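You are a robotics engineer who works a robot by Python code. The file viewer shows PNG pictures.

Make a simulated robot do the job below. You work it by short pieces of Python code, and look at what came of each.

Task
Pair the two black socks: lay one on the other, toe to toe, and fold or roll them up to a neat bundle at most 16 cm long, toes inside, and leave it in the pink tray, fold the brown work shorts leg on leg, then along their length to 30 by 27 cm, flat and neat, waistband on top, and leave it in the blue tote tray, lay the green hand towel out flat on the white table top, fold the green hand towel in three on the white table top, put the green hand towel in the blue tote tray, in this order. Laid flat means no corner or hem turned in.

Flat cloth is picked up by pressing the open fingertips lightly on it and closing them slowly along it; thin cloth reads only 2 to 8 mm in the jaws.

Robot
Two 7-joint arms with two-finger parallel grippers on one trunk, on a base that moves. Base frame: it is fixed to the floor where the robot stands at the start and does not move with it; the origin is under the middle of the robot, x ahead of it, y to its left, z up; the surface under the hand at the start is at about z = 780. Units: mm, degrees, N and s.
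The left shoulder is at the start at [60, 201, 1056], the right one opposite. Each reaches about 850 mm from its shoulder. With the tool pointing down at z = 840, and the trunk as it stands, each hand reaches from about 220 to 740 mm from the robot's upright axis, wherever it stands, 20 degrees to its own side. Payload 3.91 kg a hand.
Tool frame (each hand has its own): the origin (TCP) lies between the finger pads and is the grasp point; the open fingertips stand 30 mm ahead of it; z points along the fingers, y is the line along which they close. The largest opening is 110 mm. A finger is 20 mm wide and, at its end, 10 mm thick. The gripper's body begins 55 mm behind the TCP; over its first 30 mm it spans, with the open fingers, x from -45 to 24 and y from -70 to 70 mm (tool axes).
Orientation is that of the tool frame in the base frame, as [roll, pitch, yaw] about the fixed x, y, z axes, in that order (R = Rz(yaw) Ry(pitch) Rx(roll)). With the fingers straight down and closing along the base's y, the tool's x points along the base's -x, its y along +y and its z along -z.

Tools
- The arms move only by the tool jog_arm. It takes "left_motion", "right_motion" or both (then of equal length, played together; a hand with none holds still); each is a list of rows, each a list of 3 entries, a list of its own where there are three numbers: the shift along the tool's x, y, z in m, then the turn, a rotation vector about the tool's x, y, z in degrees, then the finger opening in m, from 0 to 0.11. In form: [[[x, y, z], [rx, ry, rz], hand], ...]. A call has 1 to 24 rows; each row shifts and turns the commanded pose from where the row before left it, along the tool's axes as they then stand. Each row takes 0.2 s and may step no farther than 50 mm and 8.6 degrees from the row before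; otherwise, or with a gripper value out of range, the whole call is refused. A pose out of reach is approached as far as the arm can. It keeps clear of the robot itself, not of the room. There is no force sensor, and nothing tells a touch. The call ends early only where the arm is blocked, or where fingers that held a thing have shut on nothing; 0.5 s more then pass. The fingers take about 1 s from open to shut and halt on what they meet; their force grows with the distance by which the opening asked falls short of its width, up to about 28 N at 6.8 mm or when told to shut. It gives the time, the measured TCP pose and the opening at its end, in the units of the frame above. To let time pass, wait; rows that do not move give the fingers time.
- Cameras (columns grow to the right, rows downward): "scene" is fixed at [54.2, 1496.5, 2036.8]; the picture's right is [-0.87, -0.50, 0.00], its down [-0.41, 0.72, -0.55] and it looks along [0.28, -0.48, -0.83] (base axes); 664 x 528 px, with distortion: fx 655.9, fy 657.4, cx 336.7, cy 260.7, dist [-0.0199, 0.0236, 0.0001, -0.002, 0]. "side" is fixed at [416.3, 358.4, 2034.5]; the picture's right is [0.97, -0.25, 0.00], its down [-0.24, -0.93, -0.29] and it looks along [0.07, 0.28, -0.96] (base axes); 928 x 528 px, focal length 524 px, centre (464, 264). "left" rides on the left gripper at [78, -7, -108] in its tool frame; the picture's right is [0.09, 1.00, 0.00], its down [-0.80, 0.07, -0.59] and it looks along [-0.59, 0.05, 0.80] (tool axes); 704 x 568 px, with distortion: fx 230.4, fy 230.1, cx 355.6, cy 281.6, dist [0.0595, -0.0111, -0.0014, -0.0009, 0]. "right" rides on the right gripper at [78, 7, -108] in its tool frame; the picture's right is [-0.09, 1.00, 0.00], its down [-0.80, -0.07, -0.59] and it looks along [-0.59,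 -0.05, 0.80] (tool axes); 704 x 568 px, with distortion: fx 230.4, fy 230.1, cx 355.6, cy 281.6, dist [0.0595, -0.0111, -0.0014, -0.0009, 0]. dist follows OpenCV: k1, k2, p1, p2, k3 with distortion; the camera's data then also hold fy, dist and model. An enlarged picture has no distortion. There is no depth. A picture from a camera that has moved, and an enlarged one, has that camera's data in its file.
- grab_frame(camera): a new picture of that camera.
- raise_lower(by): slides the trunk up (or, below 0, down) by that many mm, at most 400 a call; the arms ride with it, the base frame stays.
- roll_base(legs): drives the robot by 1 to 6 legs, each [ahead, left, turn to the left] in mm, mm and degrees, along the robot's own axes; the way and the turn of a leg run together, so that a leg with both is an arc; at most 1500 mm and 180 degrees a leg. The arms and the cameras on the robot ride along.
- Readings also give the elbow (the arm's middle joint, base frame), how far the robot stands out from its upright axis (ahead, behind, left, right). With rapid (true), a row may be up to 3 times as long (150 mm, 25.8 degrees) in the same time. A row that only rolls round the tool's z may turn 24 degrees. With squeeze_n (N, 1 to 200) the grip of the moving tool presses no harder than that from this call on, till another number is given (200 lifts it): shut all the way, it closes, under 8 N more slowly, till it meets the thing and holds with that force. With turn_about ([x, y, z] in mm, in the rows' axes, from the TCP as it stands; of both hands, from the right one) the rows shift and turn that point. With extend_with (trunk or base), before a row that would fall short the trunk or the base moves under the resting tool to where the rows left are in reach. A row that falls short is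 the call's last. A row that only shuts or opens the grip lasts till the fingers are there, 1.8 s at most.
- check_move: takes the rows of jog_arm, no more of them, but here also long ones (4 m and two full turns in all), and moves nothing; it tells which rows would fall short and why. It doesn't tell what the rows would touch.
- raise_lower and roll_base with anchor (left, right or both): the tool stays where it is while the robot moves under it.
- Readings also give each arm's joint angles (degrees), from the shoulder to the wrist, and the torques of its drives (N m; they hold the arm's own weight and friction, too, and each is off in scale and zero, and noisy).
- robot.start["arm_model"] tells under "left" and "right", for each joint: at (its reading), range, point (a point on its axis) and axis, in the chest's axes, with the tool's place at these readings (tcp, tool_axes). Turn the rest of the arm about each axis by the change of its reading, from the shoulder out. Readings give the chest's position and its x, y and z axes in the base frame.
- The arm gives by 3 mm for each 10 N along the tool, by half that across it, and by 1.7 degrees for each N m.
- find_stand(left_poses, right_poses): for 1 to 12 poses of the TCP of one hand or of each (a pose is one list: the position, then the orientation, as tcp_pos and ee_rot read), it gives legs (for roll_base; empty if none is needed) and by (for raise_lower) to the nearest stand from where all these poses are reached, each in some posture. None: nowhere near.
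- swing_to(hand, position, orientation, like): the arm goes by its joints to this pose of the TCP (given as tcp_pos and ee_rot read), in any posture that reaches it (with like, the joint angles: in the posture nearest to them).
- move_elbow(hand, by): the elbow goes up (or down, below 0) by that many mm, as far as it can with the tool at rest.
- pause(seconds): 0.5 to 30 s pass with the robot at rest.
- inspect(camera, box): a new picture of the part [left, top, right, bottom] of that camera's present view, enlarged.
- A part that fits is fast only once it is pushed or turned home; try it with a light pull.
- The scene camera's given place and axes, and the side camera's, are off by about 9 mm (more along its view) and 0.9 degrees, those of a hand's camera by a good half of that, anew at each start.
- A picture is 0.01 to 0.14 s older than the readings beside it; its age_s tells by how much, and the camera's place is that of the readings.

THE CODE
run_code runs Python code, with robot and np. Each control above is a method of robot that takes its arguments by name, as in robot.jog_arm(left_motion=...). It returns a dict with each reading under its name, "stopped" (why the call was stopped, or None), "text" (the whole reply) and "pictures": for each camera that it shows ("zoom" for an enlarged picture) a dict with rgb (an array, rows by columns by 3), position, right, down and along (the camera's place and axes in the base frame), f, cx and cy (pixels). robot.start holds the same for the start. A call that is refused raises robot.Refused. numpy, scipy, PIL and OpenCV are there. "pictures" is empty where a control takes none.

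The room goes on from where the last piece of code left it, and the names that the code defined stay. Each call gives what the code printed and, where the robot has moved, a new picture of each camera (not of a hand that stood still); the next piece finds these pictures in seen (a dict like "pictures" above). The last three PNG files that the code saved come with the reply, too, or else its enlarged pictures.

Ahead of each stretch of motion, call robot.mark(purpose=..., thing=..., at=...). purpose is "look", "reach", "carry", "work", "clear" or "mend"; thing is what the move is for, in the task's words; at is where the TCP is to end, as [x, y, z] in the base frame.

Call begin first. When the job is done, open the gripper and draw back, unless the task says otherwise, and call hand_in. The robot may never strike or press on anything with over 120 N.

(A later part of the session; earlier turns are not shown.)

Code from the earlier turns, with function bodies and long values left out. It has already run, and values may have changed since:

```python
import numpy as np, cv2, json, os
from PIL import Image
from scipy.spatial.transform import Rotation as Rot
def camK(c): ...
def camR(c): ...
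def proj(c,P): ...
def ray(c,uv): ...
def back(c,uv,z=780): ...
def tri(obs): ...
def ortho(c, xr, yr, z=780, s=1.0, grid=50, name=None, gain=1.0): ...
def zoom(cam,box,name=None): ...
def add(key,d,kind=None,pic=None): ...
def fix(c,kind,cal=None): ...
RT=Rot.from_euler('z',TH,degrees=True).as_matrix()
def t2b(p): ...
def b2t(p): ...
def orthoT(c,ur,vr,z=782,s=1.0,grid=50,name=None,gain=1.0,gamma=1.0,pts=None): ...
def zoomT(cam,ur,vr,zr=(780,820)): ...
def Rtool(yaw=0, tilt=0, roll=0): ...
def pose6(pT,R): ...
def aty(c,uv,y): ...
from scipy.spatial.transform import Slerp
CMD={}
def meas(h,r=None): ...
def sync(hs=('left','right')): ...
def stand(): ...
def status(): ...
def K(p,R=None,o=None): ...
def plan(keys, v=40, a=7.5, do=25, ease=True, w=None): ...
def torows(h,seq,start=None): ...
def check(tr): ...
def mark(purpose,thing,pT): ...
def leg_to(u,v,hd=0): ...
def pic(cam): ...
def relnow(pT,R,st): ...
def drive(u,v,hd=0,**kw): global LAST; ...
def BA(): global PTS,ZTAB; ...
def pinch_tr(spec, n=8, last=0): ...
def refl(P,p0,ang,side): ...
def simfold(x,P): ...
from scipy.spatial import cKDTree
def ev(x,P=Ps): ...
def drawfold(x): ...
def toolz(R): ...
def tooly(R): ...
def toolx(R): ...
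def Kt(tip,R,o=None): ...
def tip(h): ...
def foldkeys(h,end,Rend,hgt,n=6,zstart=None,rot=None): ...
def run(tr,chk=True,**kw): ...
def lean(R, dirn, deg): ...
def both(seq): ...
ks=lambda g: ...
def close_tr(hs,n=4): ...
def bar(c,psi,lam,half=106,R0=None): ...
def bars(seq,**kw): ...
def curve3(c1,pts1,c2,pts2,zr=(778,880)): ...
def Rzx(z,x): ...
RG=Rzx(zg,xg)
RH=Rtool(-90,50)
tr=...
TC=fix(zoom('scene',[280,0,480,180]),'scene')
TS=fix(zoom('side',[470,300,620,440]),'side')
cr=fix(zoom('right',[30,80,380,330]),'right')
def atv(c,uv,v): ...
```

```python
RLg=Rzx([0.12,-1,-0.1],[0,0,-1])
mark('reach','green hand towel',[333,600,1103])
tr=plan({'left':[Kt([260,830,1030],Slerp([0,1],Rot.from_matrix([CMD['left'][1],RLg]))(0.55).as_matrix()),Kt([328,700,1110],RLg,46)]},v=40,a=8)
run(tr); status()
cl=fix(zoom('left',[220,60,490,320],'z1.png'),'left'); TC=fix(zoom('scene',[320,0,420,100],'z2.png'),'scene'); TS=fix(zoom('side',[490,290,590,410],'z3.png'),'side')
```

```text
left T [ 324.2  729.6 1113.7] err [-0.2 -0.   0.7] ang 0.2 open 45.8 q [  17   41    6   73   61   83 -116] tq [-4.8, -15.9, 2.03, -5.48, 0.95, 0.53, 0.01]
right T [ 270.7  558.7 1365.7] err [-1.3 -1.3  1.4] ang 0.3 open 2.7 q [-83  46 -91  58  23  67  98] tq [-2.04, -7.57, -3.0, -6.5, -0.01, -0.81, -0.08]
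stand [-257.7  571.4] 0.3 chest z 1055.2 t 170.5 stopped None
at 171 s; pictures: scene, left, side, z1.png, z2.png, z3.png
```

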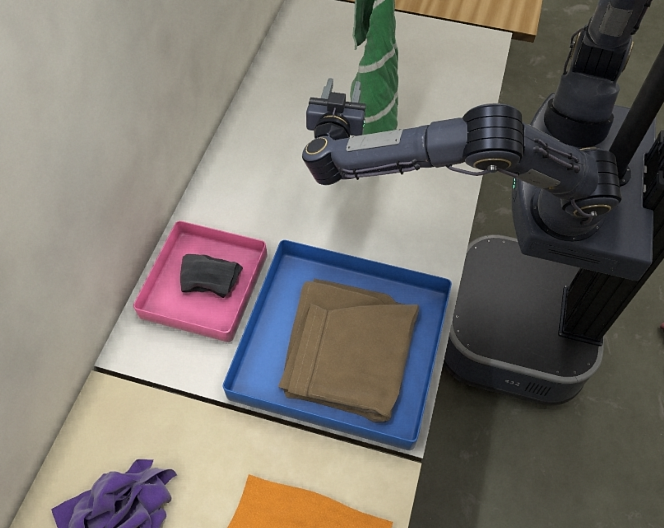

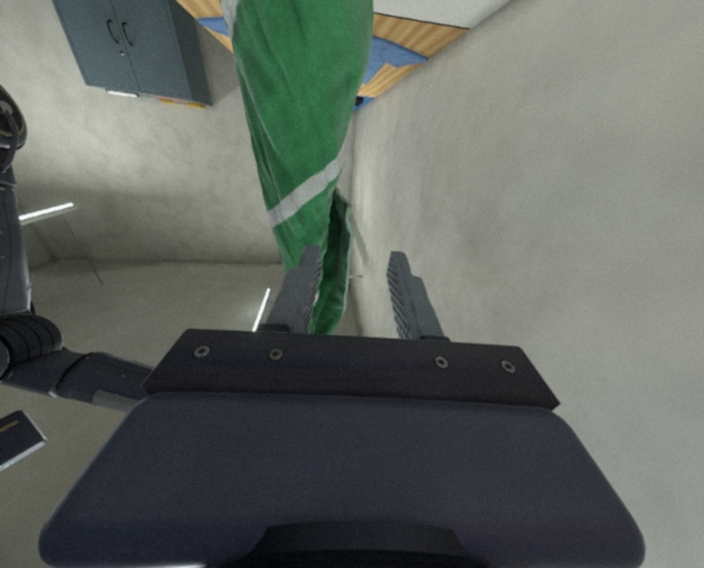

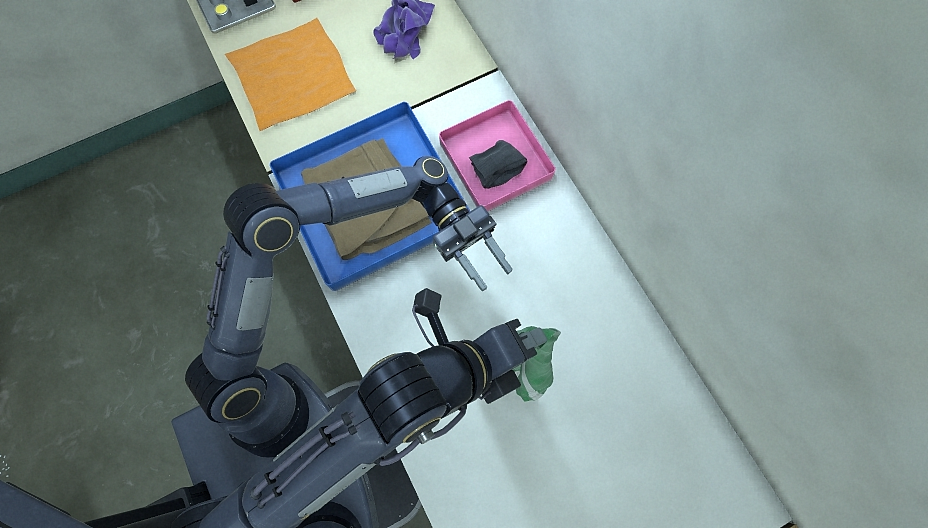

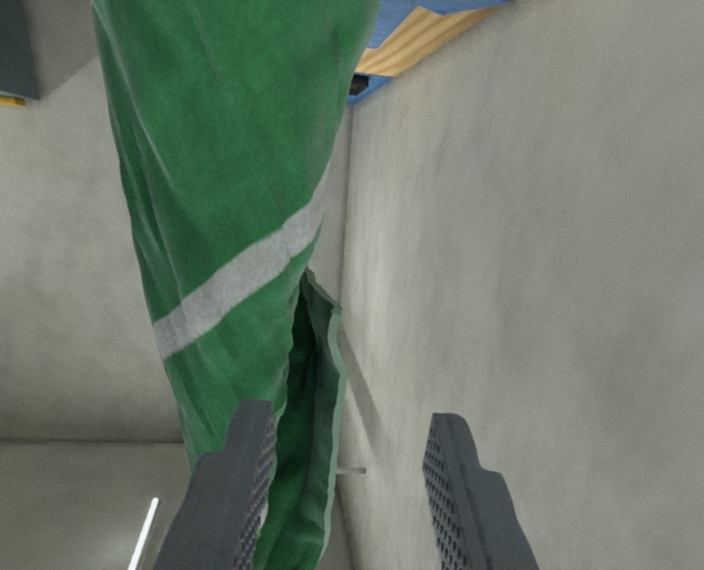

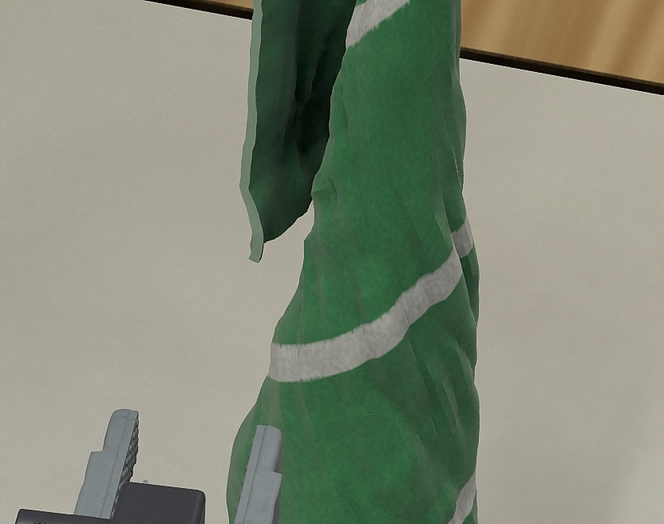

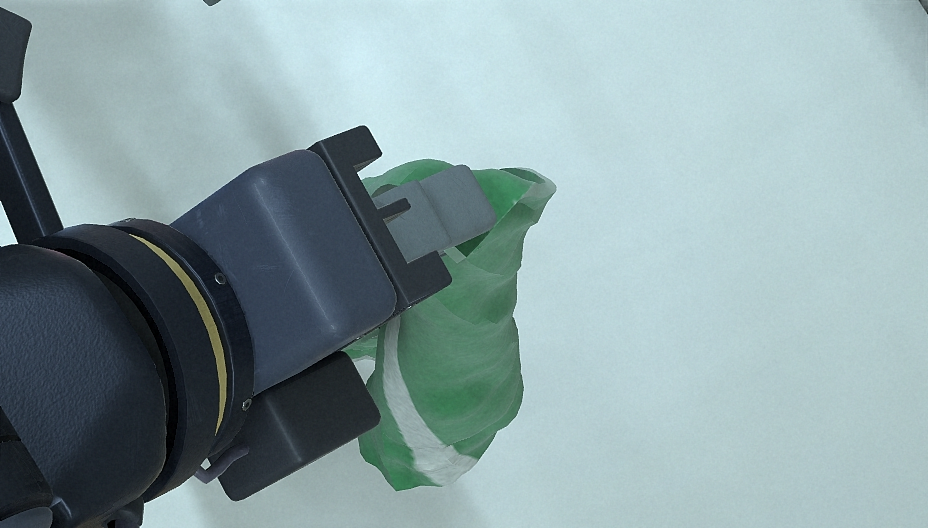

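```python
X,e=tri([(cl,(337,310)),(TC,(256,260))]); C4=b2t(X); print('C4',C4.round(1),e)
def curve3v(c1,pts1,c2,pts2,vr=(480,660)):
    P2=np.array(pts2,float); t=np.linspace(0,len(P2)-1,600); C=np.c_[np.interp(t,range(len(P2)),P2[:,0]),np.interp(t,range(len(P2)),P2[:,1])]
    T=cKDTree(C); out=[]
    for uv in pts1:
        X=t2b(np.array([atv(c1,uv,v) for v in np.arange(vr[0],vr[1],0.5)])); d=T.query(proj(c2,X))[0]; i=d.argmin(); out.append(np.r_[b2t(X[i]),d[i]])
    return np.array(out)
X,e=tri([(cl,(333,340)),(TC,(256,228))]); print(b2t(X).round(1),e)
X,e=tri([(cl,(342,372)),(TC,(244,185))]); print(b2t(X).round(1),e)
X,e=tri([(cl,(308,268)),(TC,(312,205))]); print('E4 far',b2t(X).round(1),e)
Rt=RT.T@CMD['left'][1]; t0=tip('left'); print((C4-t0)@Rt)
print('in side',proj(TS,t2b(C4)))
for dt in range(3):
    c=fix(zoom('left',[300,160,400,260]),'left'); Image.fromarray(c['rgb']).save(f'z{dt+1}.png'); print(proj(c,t2b(C4)))
```

```text
C4 [ 334.6  583.9 1099.7] [0.32648350243260355, 0.32648350243248275]
[ 334.6  582.5 1114.6] [0.49832340865430425, 0.498323408654123]
[ 340.9  579.2 1132. ] [0.6822400608148687, 0.6822400608149624]
E4 far [ 323.5  531.8 1089.9] [0.12450615601191377, 0.12450615601213745]
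[ -1.17418532  -7.27428593 116.51012422]
in side [431.60072874 199.86605427]
[341.59526264 255.03256802]
[341.59526264 255.03256802]
[341.59526264 255.03256802]
at 171 s; pictures: z1.png, z2.png, z3.png
```

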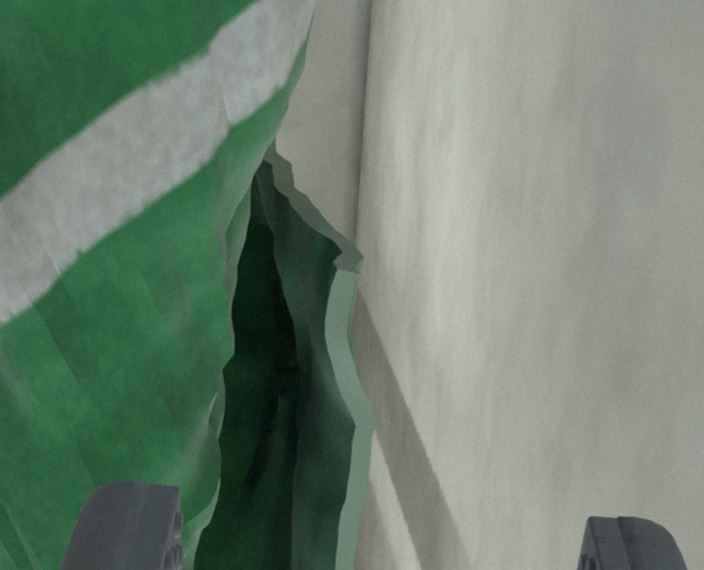

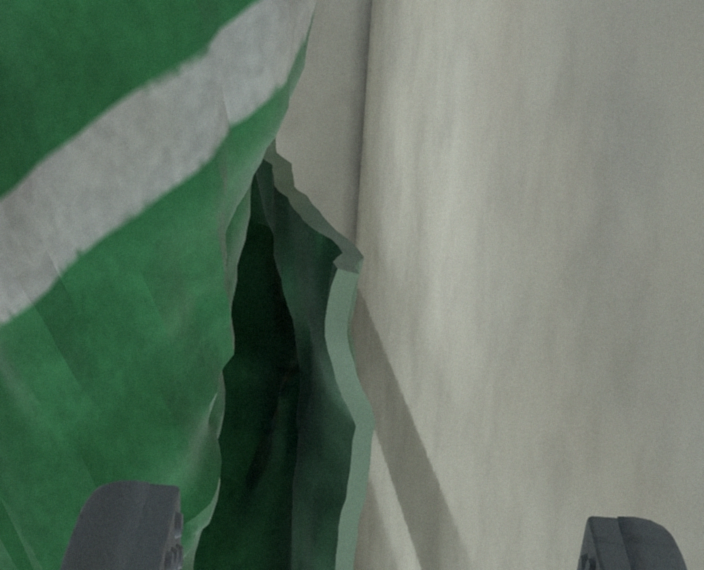

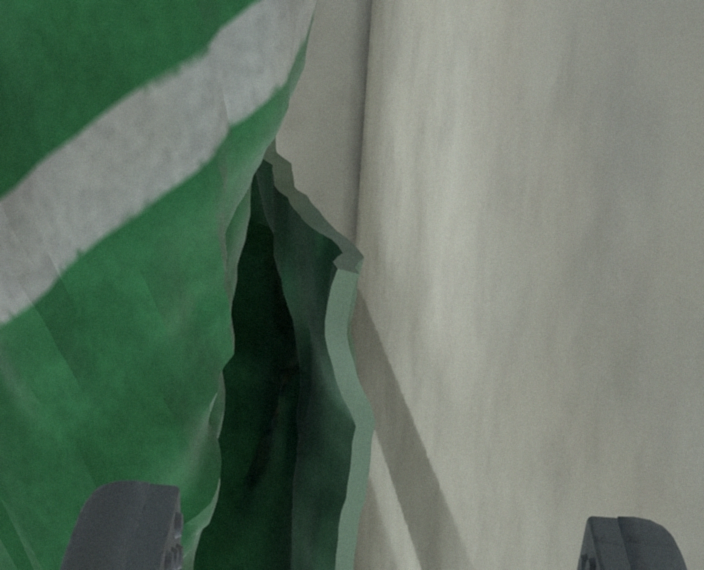

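```python
E4=np.array([-0.16,-0.97,-0.17]); E4/=np.linalg.norm(E4); Eu=np.array([0.06,-0.12,1.0])
RLg2=Rzx(E4,[0,0,-1])
tL=C4+23*E4+13*Eu
mark('reach','green hand towel',tL-30*E4)
run(plan({'left':[Kt(tL-62*E4+[5,0,0],RLg2,32),Kt(tL-30*E4+[5,0,0],RLg2,32),Kt(tL+[4,0,0],RLg2,32)]},v=[25,16,12]))
run(close_tr(['left'],n=2)); status()
cl=fix(zoom('left',[250,130,460,320],'z1.png'),'left'); TC=fix(zoom('scene',[310,0,430,110],'z2.png'),'scene')
```

```text
left T [ 340.2  589.3 1114. ] err [-0.3  0.2  0.2] ang 0.2 open 3.1 q [   2   54    8   56   54   85 -106] tq [-6.19, -17.54, 2.02, -6.02, 1.04, 0.26, 0.11]
right T [ 271.   558.1 1365.5] err [-1.1 -1.9  1.2] ang 0.3 open 2.7 q [-83  46 -91  58  23  67  98] tq [-2.8, -7.64, -2.93, -6.19, -0.04, -0.87, -0.08]
stand [-257.7  571.4] 0.3 chest z 1055.5 t 174.0 stopped None
at 175 s; pictures: scene, left, side, z1.png, z2.png
```

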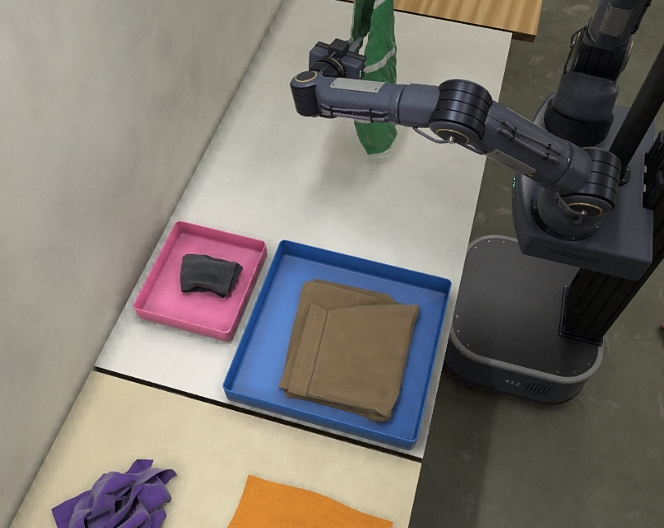

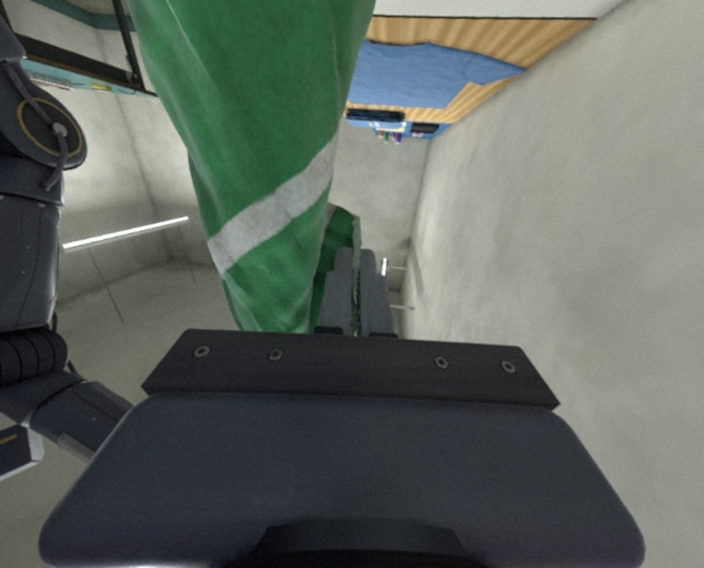

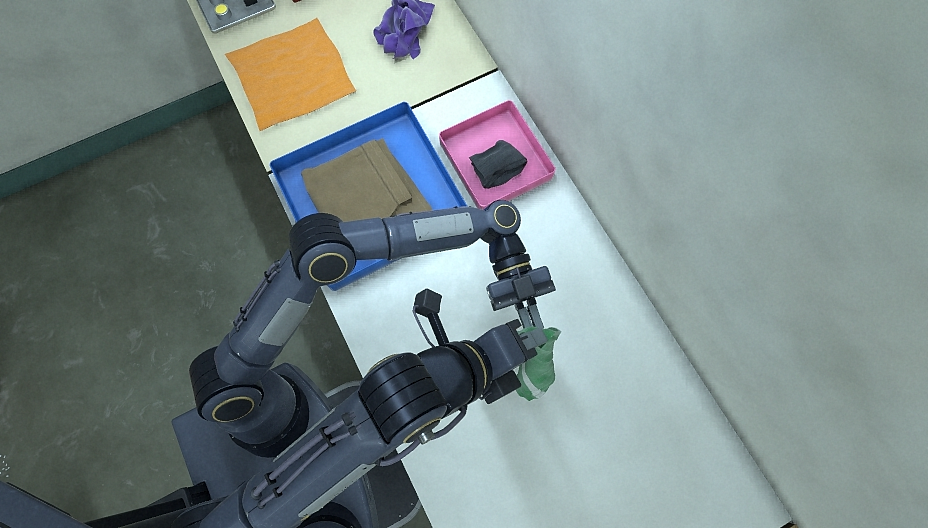

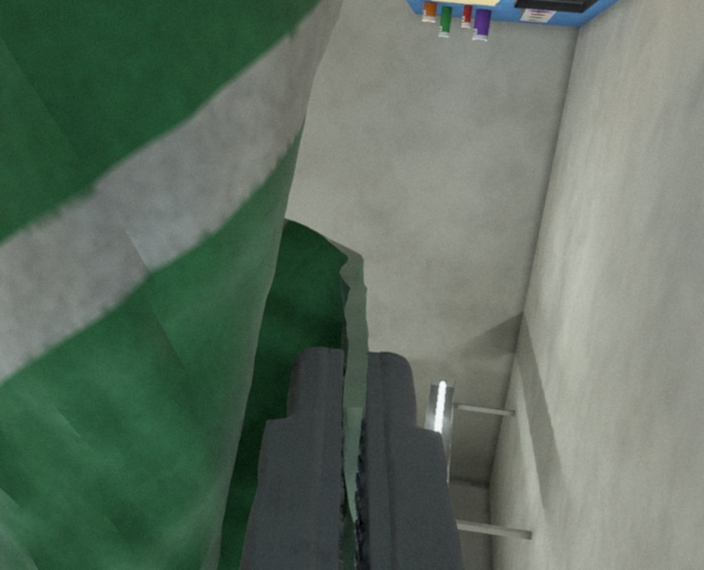

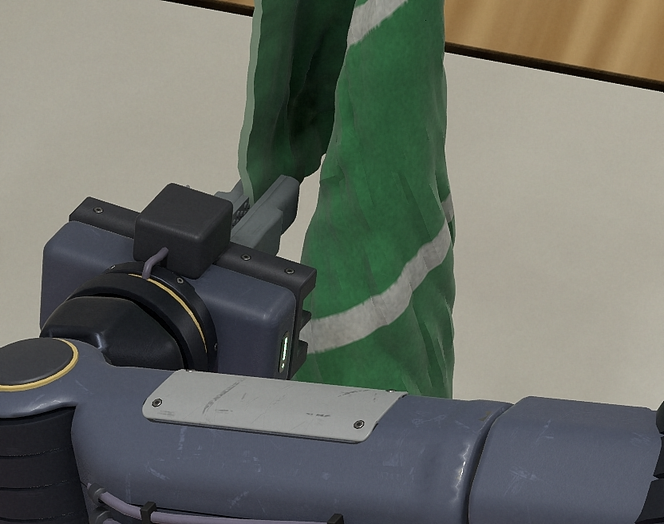

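```python
def Rhpr(phi,theta,rho):
    # heading phi from +u, tilt theta from straight down, roll rho: 0 camera on the left, 90 camera below, 180 camera on the right
    ph,th,ro=np.radians([phi,theta,rho])
    z=np.array([np.cos(ph)*np.sin(th),np.sin(ph)*np.sin(th),-np.cos(th)]); l=np.array([-np.sin(ph),np.cos(ph),0]); d=np.cross(l,z)
    if d[2]>0: d=-d
    return Rzx(z,l*np.cos(ro)+d*np.sin(ro))
assert np.allclose(Rhpr(0,50,0),RH,atol=1e-6)
RLc=Rtool(-90,62); sl=Slerp([0,1],Rot.from_matrix([CMD['left'][1],RLc]))
KL=[];KR=[]
for f in (0.25,0.5,0.75,1.0):
    pr=np.array([295,560,1345])*(1-f)+np.array([420,451,1315])*f
    a=np.radians(90*f); d=np.array([40*(1-f),238*np.sin(a),-238*np.cos(a)])
    KR.append(Kt(pr,Rhpr(30*f,50+12*f,100*f))); KL.append(Kt(pr+d,sl(f).as_matrix()))
mark('work','green hand towel',[394,689,1329])
run(plan({'left':KL,'right':KR},v=26,a=6.5)); status()
cl=fix(zoom('left',[100,0,600,340],'z1.png'),'left'); TC=fix(zoom('scene',[230,0,430,200],'z2.png'),'scene'); TS=fix(zoom('side',[500,190,720,430],'z3.png'),'side')
```

```text
left T [ 393.   688.1 1328.9] err [-0.5 -0.9 -0.2] ang 0.2 open 2.7 q [-50  28 -39  63 -21  39 -69] tq [-3.81, -9.66, -1.32, -8.36, -0.32, -1.04, 0.03]
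right T [ 396.5  436.7 1330.1] err [-0.5 -1.   1. ] ang 0.2 open 2.7 q [-33  26 -34  57  30  48 -50] tq [-4.19, -9.47, 0.07, -7.35, 0.6, -0.7, -0.12]
stand [-257.7  571.4] 0.3 chest z 1055.2 t 180.1 stopped None
at 181 s; pictures: scene, right, left, side, z1.png, z2.png, z3.png
```

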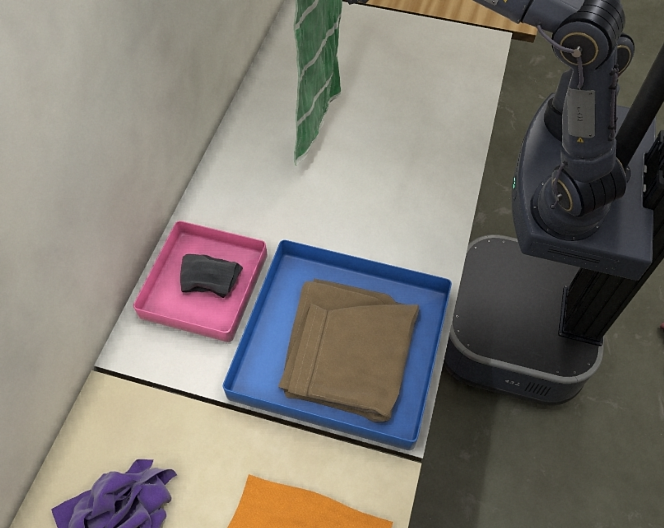

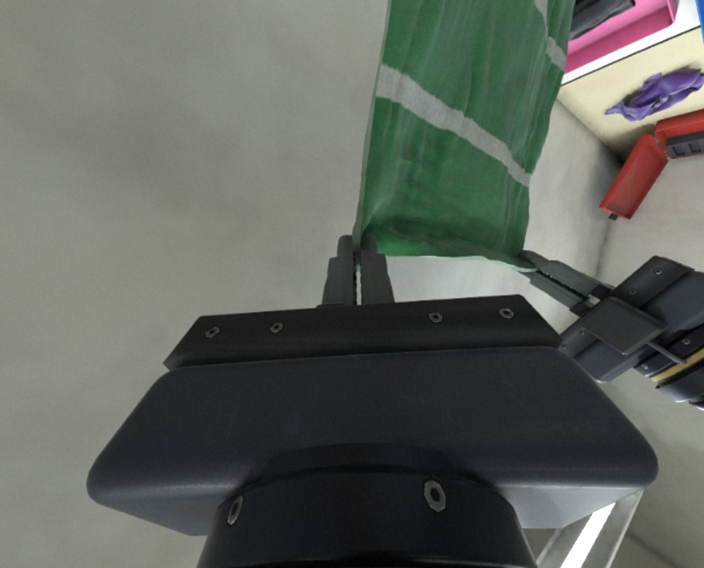

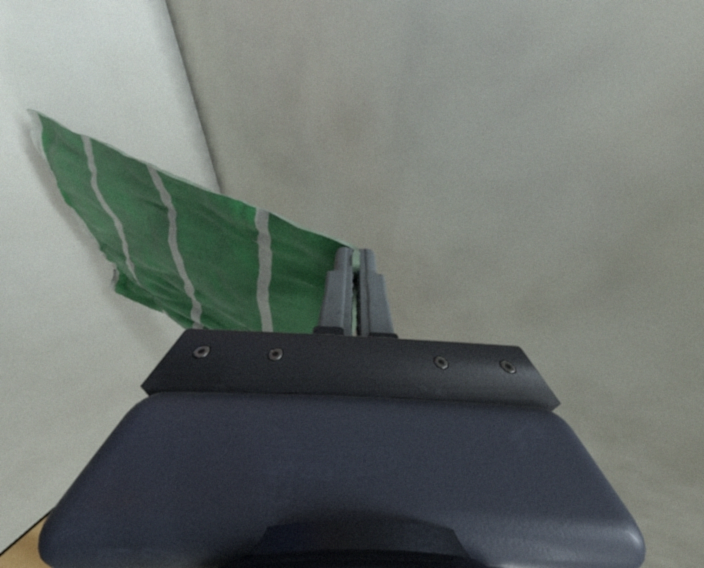

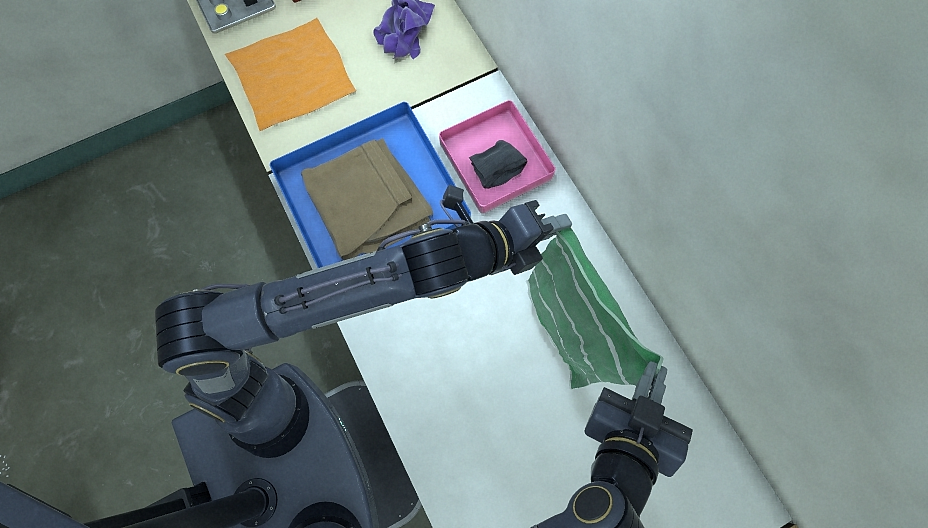

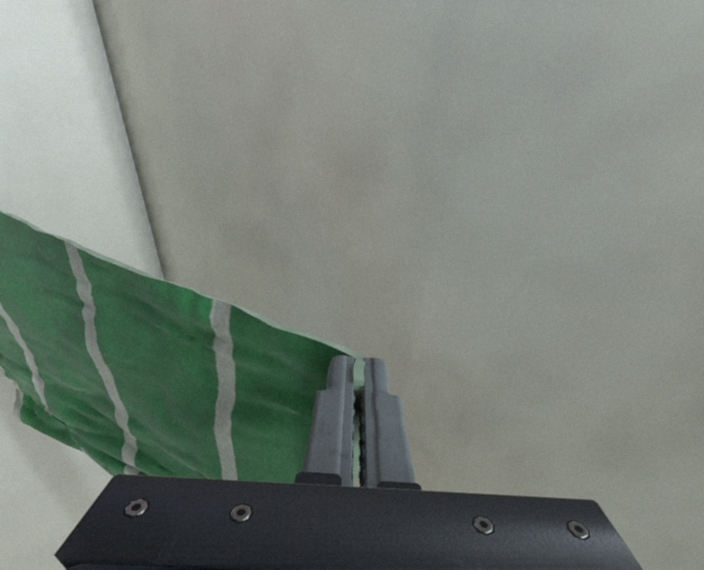

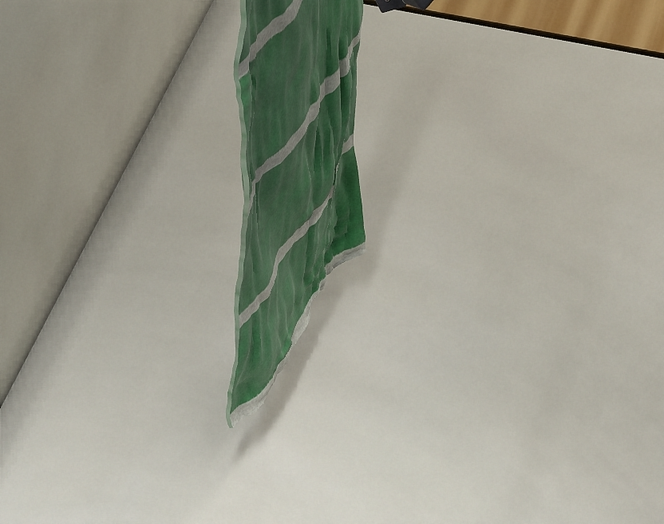

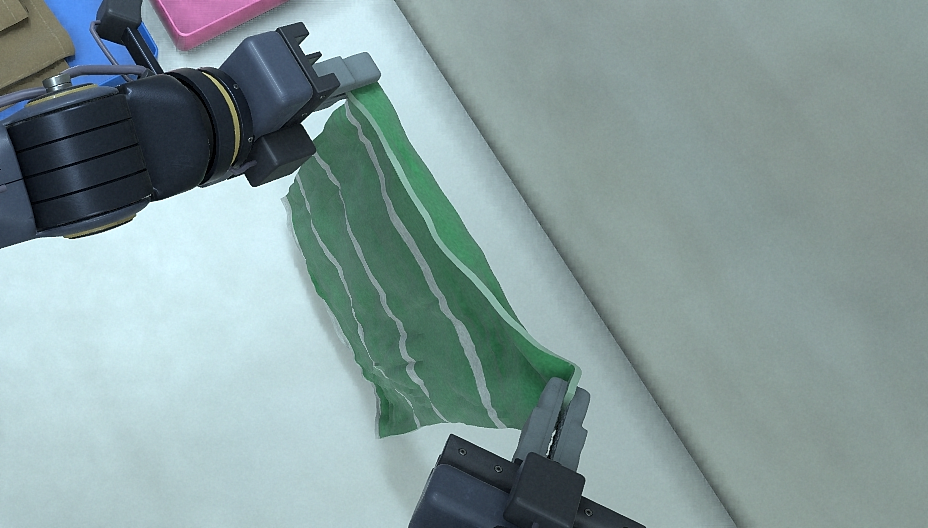

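```python
TC=fix(zoom('scene',[230,0,430,200],'z2.png'),'scene'); TS=fix(zoom('side',[500,190,720,430],'z3.png'),'side'); cr=fix(zoom('right',[320,160,600,320],'z1.png'),'right')
for n,o in dict(BL=[(TS,(283,198)),(TC,(230,427))],BR=[(TS,(378,437)),(TC,(366,248))]).items():
    X,e=tri(o); print(n,b2t(X).round(0),np.round(e,1))
print(tip('left'),tip('right'))
top=[(348,95),(385,155),(420,215),(445,255),(490,300),(535,348),(577,370),(570,398)]
P=np.array([b2t(back(TS,uv,1318)) for uv in top]); print(P.round(0),np.linalg.norm(np.diff(P,axis=0),axis=1).sum())
```

```text
BL [444. 724. 847.] [4.7 4.7]
BR [396. 464. 848.] [3.4 3.4]
[ 420.  689. 1315.] [ 420.  451. 1315.]
[[ 398.  677. 1318.]
 [ 398.  630. 1318.]
 [ 397.  586. 1318.]
 [ 397.  556. 1318.]
 [ 406.  518. 1318.]
 [ 414.  480. 1318.]
 [ 430.  457. 1318.]
 [ 416.  445. 1318.]] 245.0061459561836
at 184 s; pictures: z2.png, z3.png, z1.png
```

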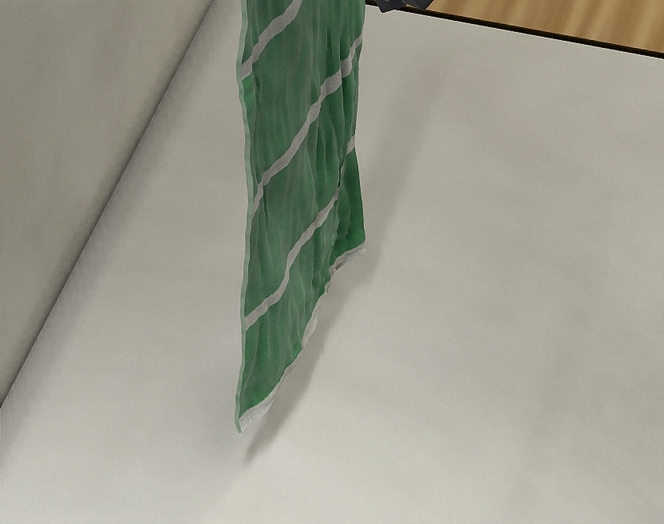

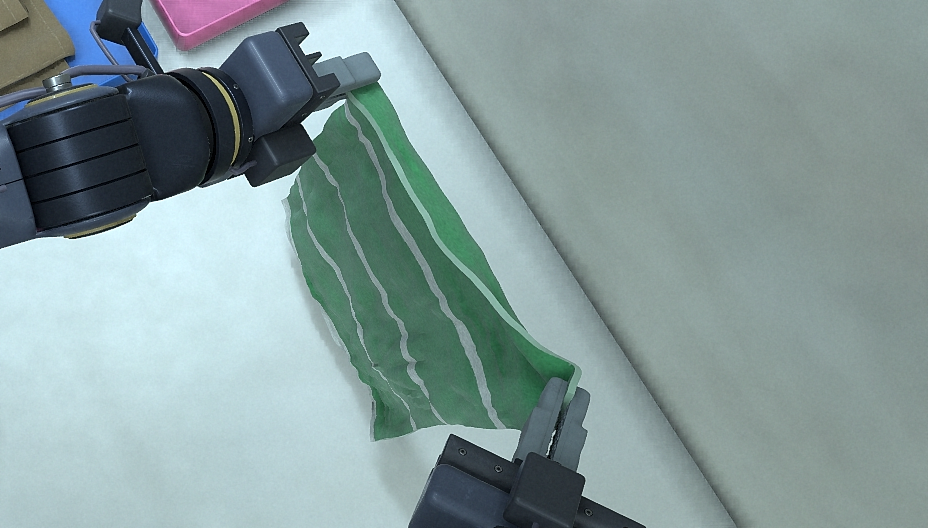

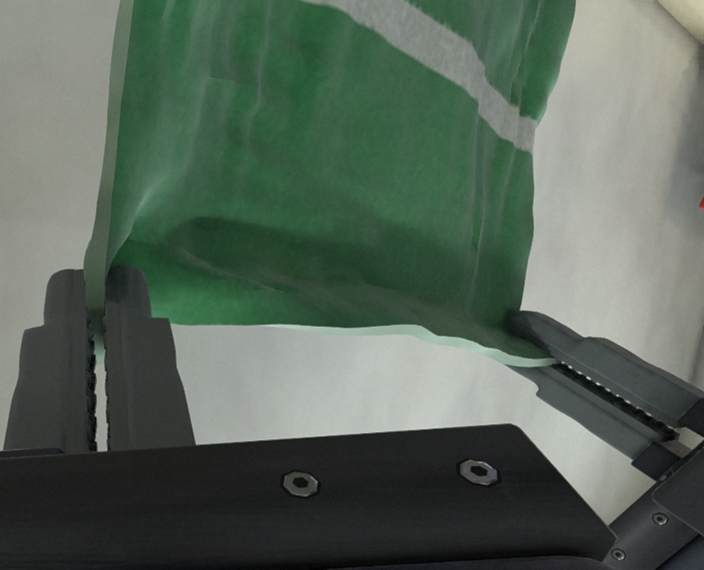

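```python
def curtain(seq,vc=571):
    KL=[];KR=[]
    for u,z,half,l,r in seq:
        KL.append(Kt([u,vc+half,z],Rhpr(*l))); KR.append(Kt([u,vc-half,z],Rhpr(*r)))
    return {'left':KL,'right':KR}
seq=[(540,1300,120,(0,78,0),(24,78,100)),(618,1266,120,(0,90,0),(20,90,100)),(572,1234,120,(0,84,0),(22,84,105)),(484,1152,121,(-4,72,0),(30,72,125)),
     (305,978,122,(-15,56,0),(45,58,160)),(172,845,122,(-26,46,0),(55,48,178)),(124,793,122,(-30,44,0),(58,46,180))]
trF=plan(curtain(seq),v=[28,20,22,30,32,30,16],a=6.5); r=check(trF)
```

```text
check 35 rows: every row is in reach
at 184 s; pictures: scene, side
```

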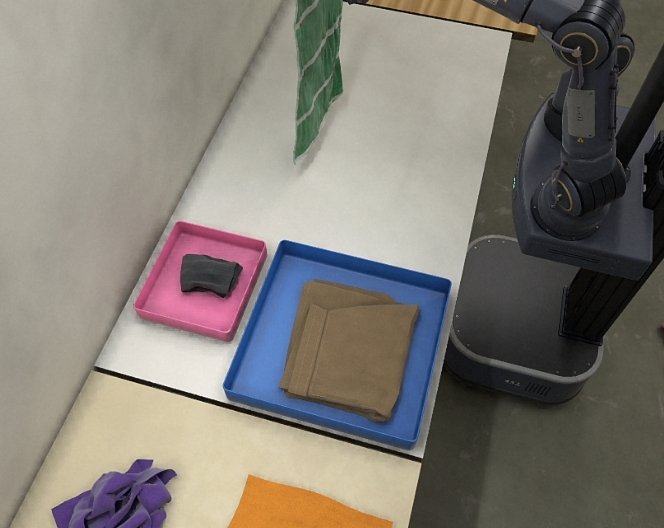

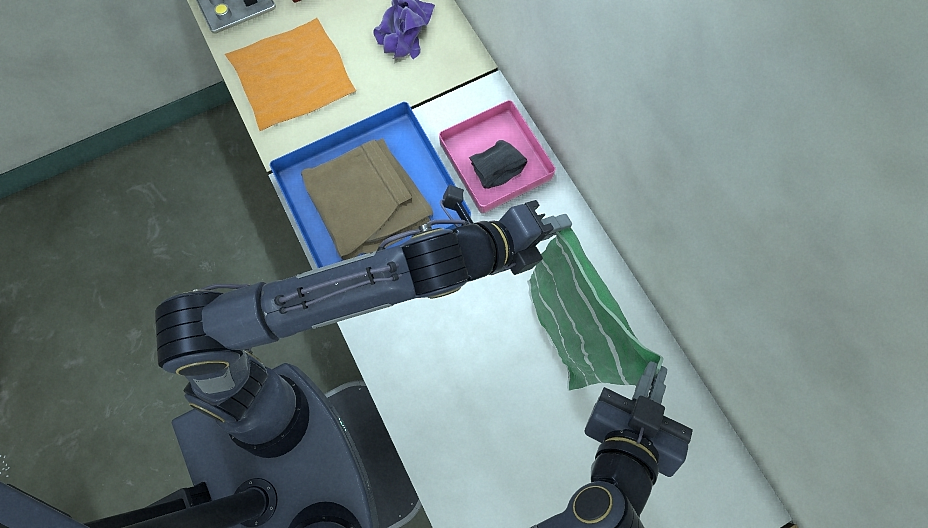

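```python
k=[i for i,s in enumerate(trF['left']) if s[0][2]<1125][0]; print(k)
mark('work','green hand towel',[106,703,815])
run({h:s[:k+1] for h,s in trF.items()}); status()
TC=fix(zoom('scene',[200,0,420,200],'z2.png'),'scene'); TS=fix(zoom('side',[500,190,720,430],'z3.png'),'side'); zoom('left',[0,60,400,360],'z1.png');
```

```text
17
left T [ 410.7  694.3 1120.1] err [-1.  -1.1 -0.6] ang 0.4 open 2.7 q [-46  38 -46  95 -23 -10 -62] tq [-2.76, -11.04, -3.57, -7.6, 0.2, -0.79, 0.08]
right T [ 414.7  434.3 1121.4] err [-1.4  0.1  0.9] ang 0.4 open 2.7 q [  14   32   22   87   57   15 -141] tq [-3.55, -14.14, 2.64, -6.75, 0.25, -0.25, -0.12]
stand [-257.6  571.4] 0.3 chest z 1056.0 t 188.4 stopped None
at 189 s; pictures: scene, right, left, side, z2.png, z3.png, z1.png
```

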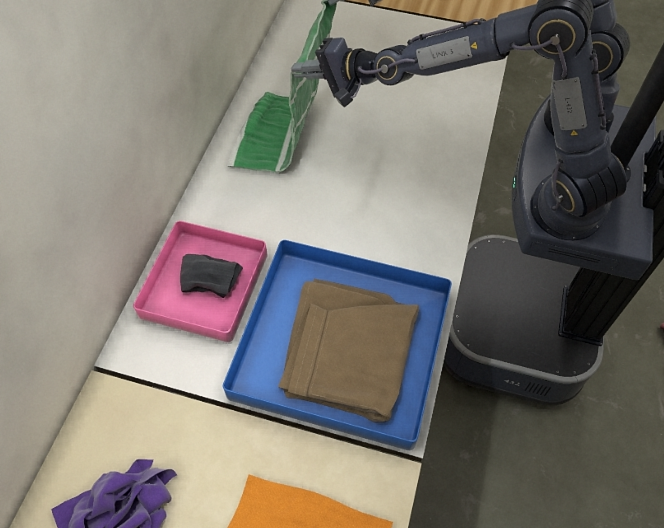

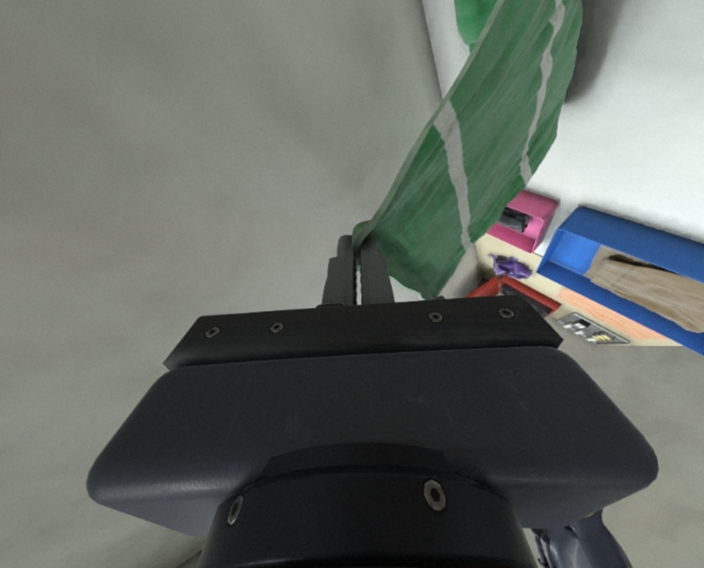

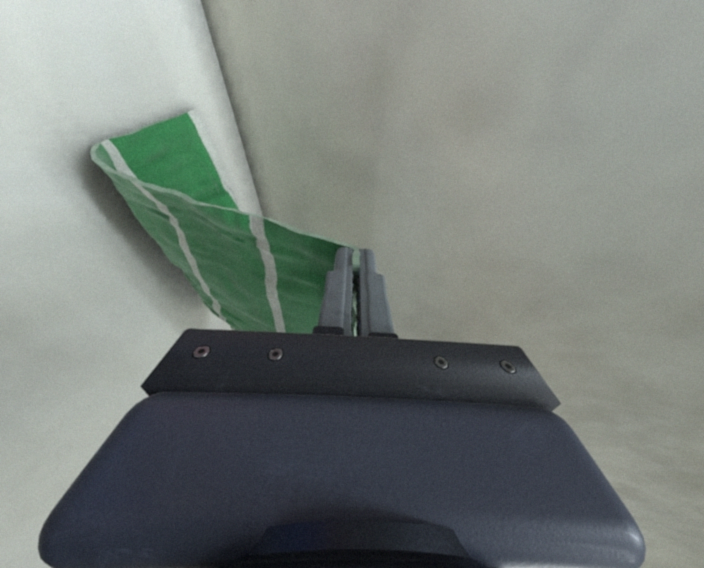

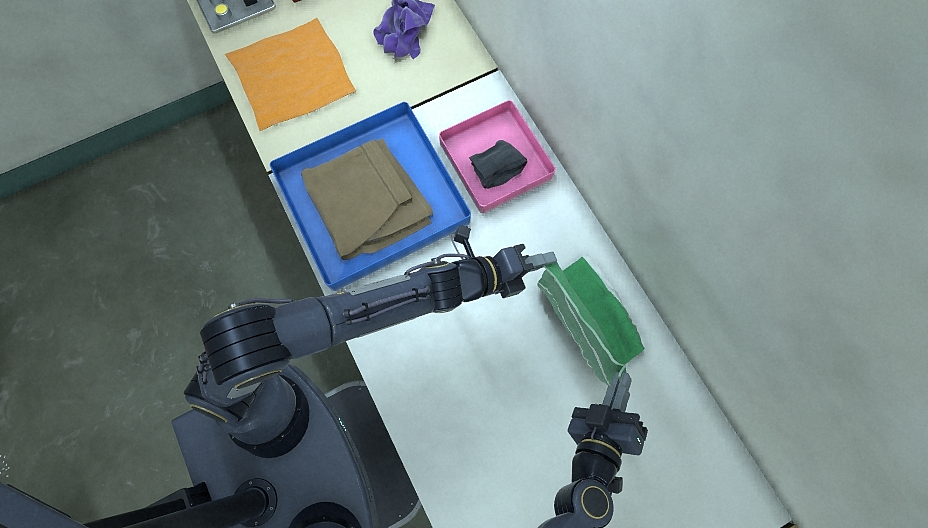

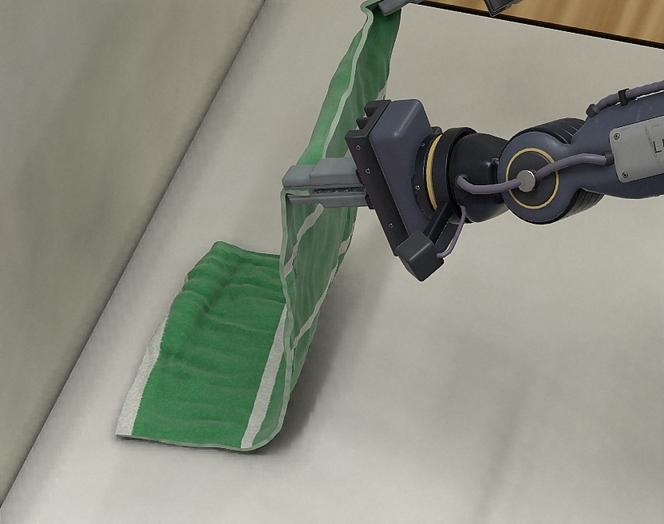

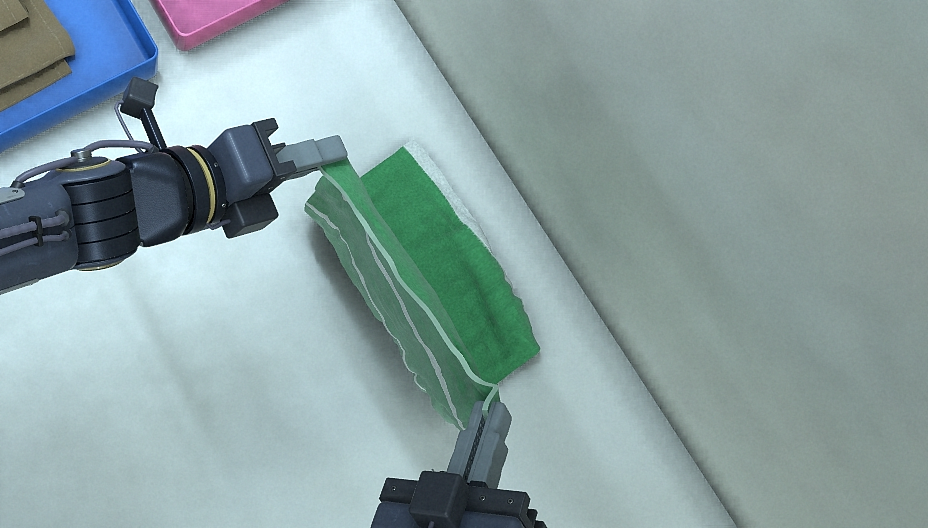

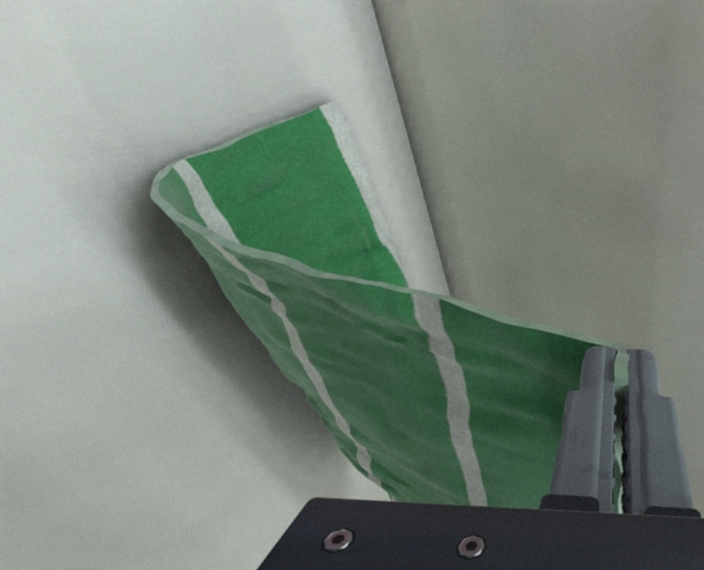

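```python
TS=fix(zoom('side',[550,245,660,380]),'side'); TC=fix(zoom('scene',[215,80,315,185],'z2.png'),'scene')
a=orthoT(TS,(430,660),(400,750),s=2.5,z=785,grid=20); b=orthoT(TC,(430,660),(400,750),s=2.5,z=785,grid=20)
Image.fromarray(np.vstack([a,b])).save('o1.png'); print(tip('left'),tip('right'))
zoom('right',[420,0,620,160],'z1.png');
```

```text
[ 439.23111308  692.20786901 1109.41630237] [ 439.17224268  450.06697907 1109.89807764]
at 191 s; pictures: z2.png, o1.png, z1.png
```

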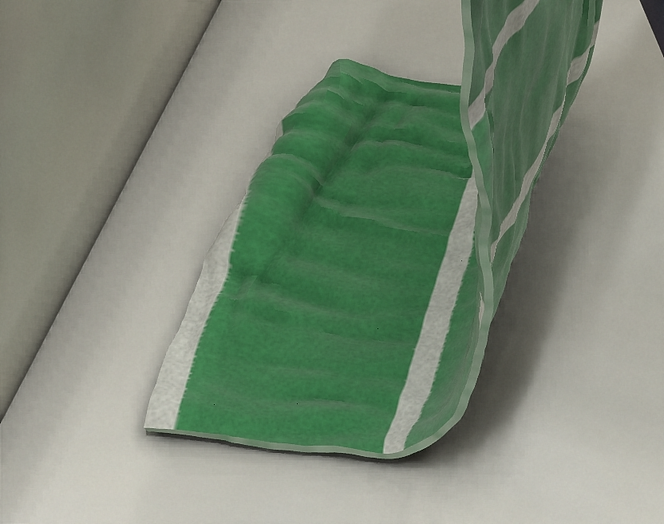

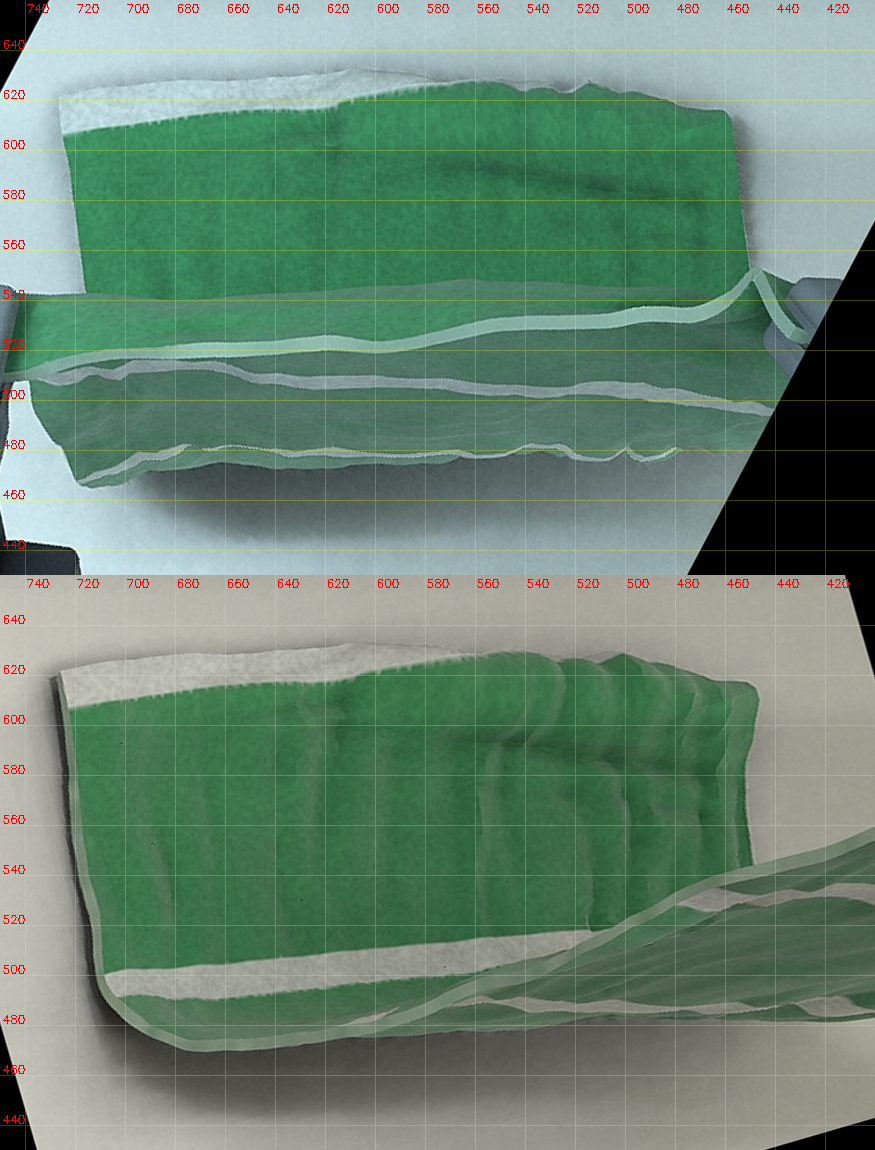

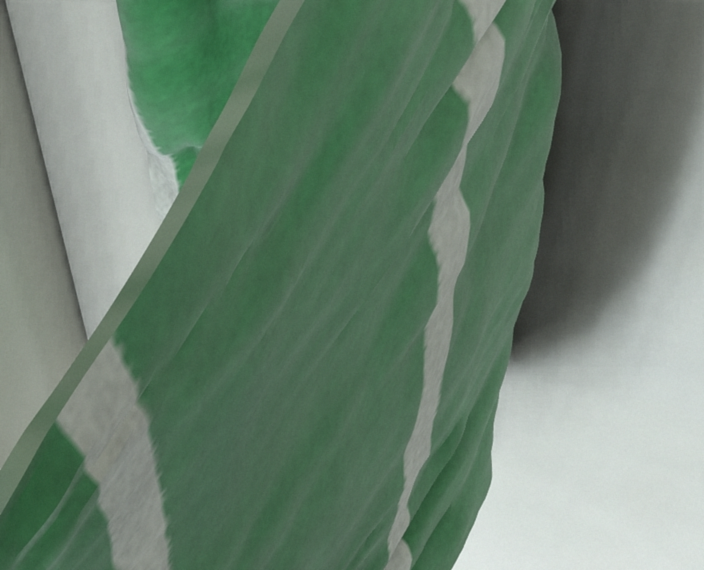

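```python
seq=[(295,990,122,(-15,55,0),(45,58,160)),(165,860,122,(-26,42,0),(55,48,178)),(122,808,122,(-30,37,0),(58,46,180)),(100,794,122,(-32,34,0),(58,45,180))]
run(plan(curtain(seq),v=[32,30,18,12],a=6.5)); status()
TC=fix(zoom('scene',[215,60,470,220],'z2.png'),'scene'); TS=fix(zoom('side',[370,240,670,470],'z3.png'),'side')
```

```text
left T [ 85.3 700.8 819.3] err [-0.5 -1.1  0.4] ang 0.0 open 2.7 q [-35  56 -40 146 -32 -49 -81] tq [-2.26, -9.21, -2.93, 1.05, 0.51, -0.24, -0.01]
right T [ 87.3 430.7 816.5] err [-1.5 -0.3  1.3] ang 0.3 open 2.7 q [  49   48   27  138  -36  -15 -149] tq [-1.76, -11.46, 1.97, -0.14, 0.08, -0.5, -0.15]
stand [-257.7  571.4] 0.3 chest z 1056.1 t 194.9 stopped None
at 195 s; pictures: scene, right, left, side, z2.png, z3.png
```

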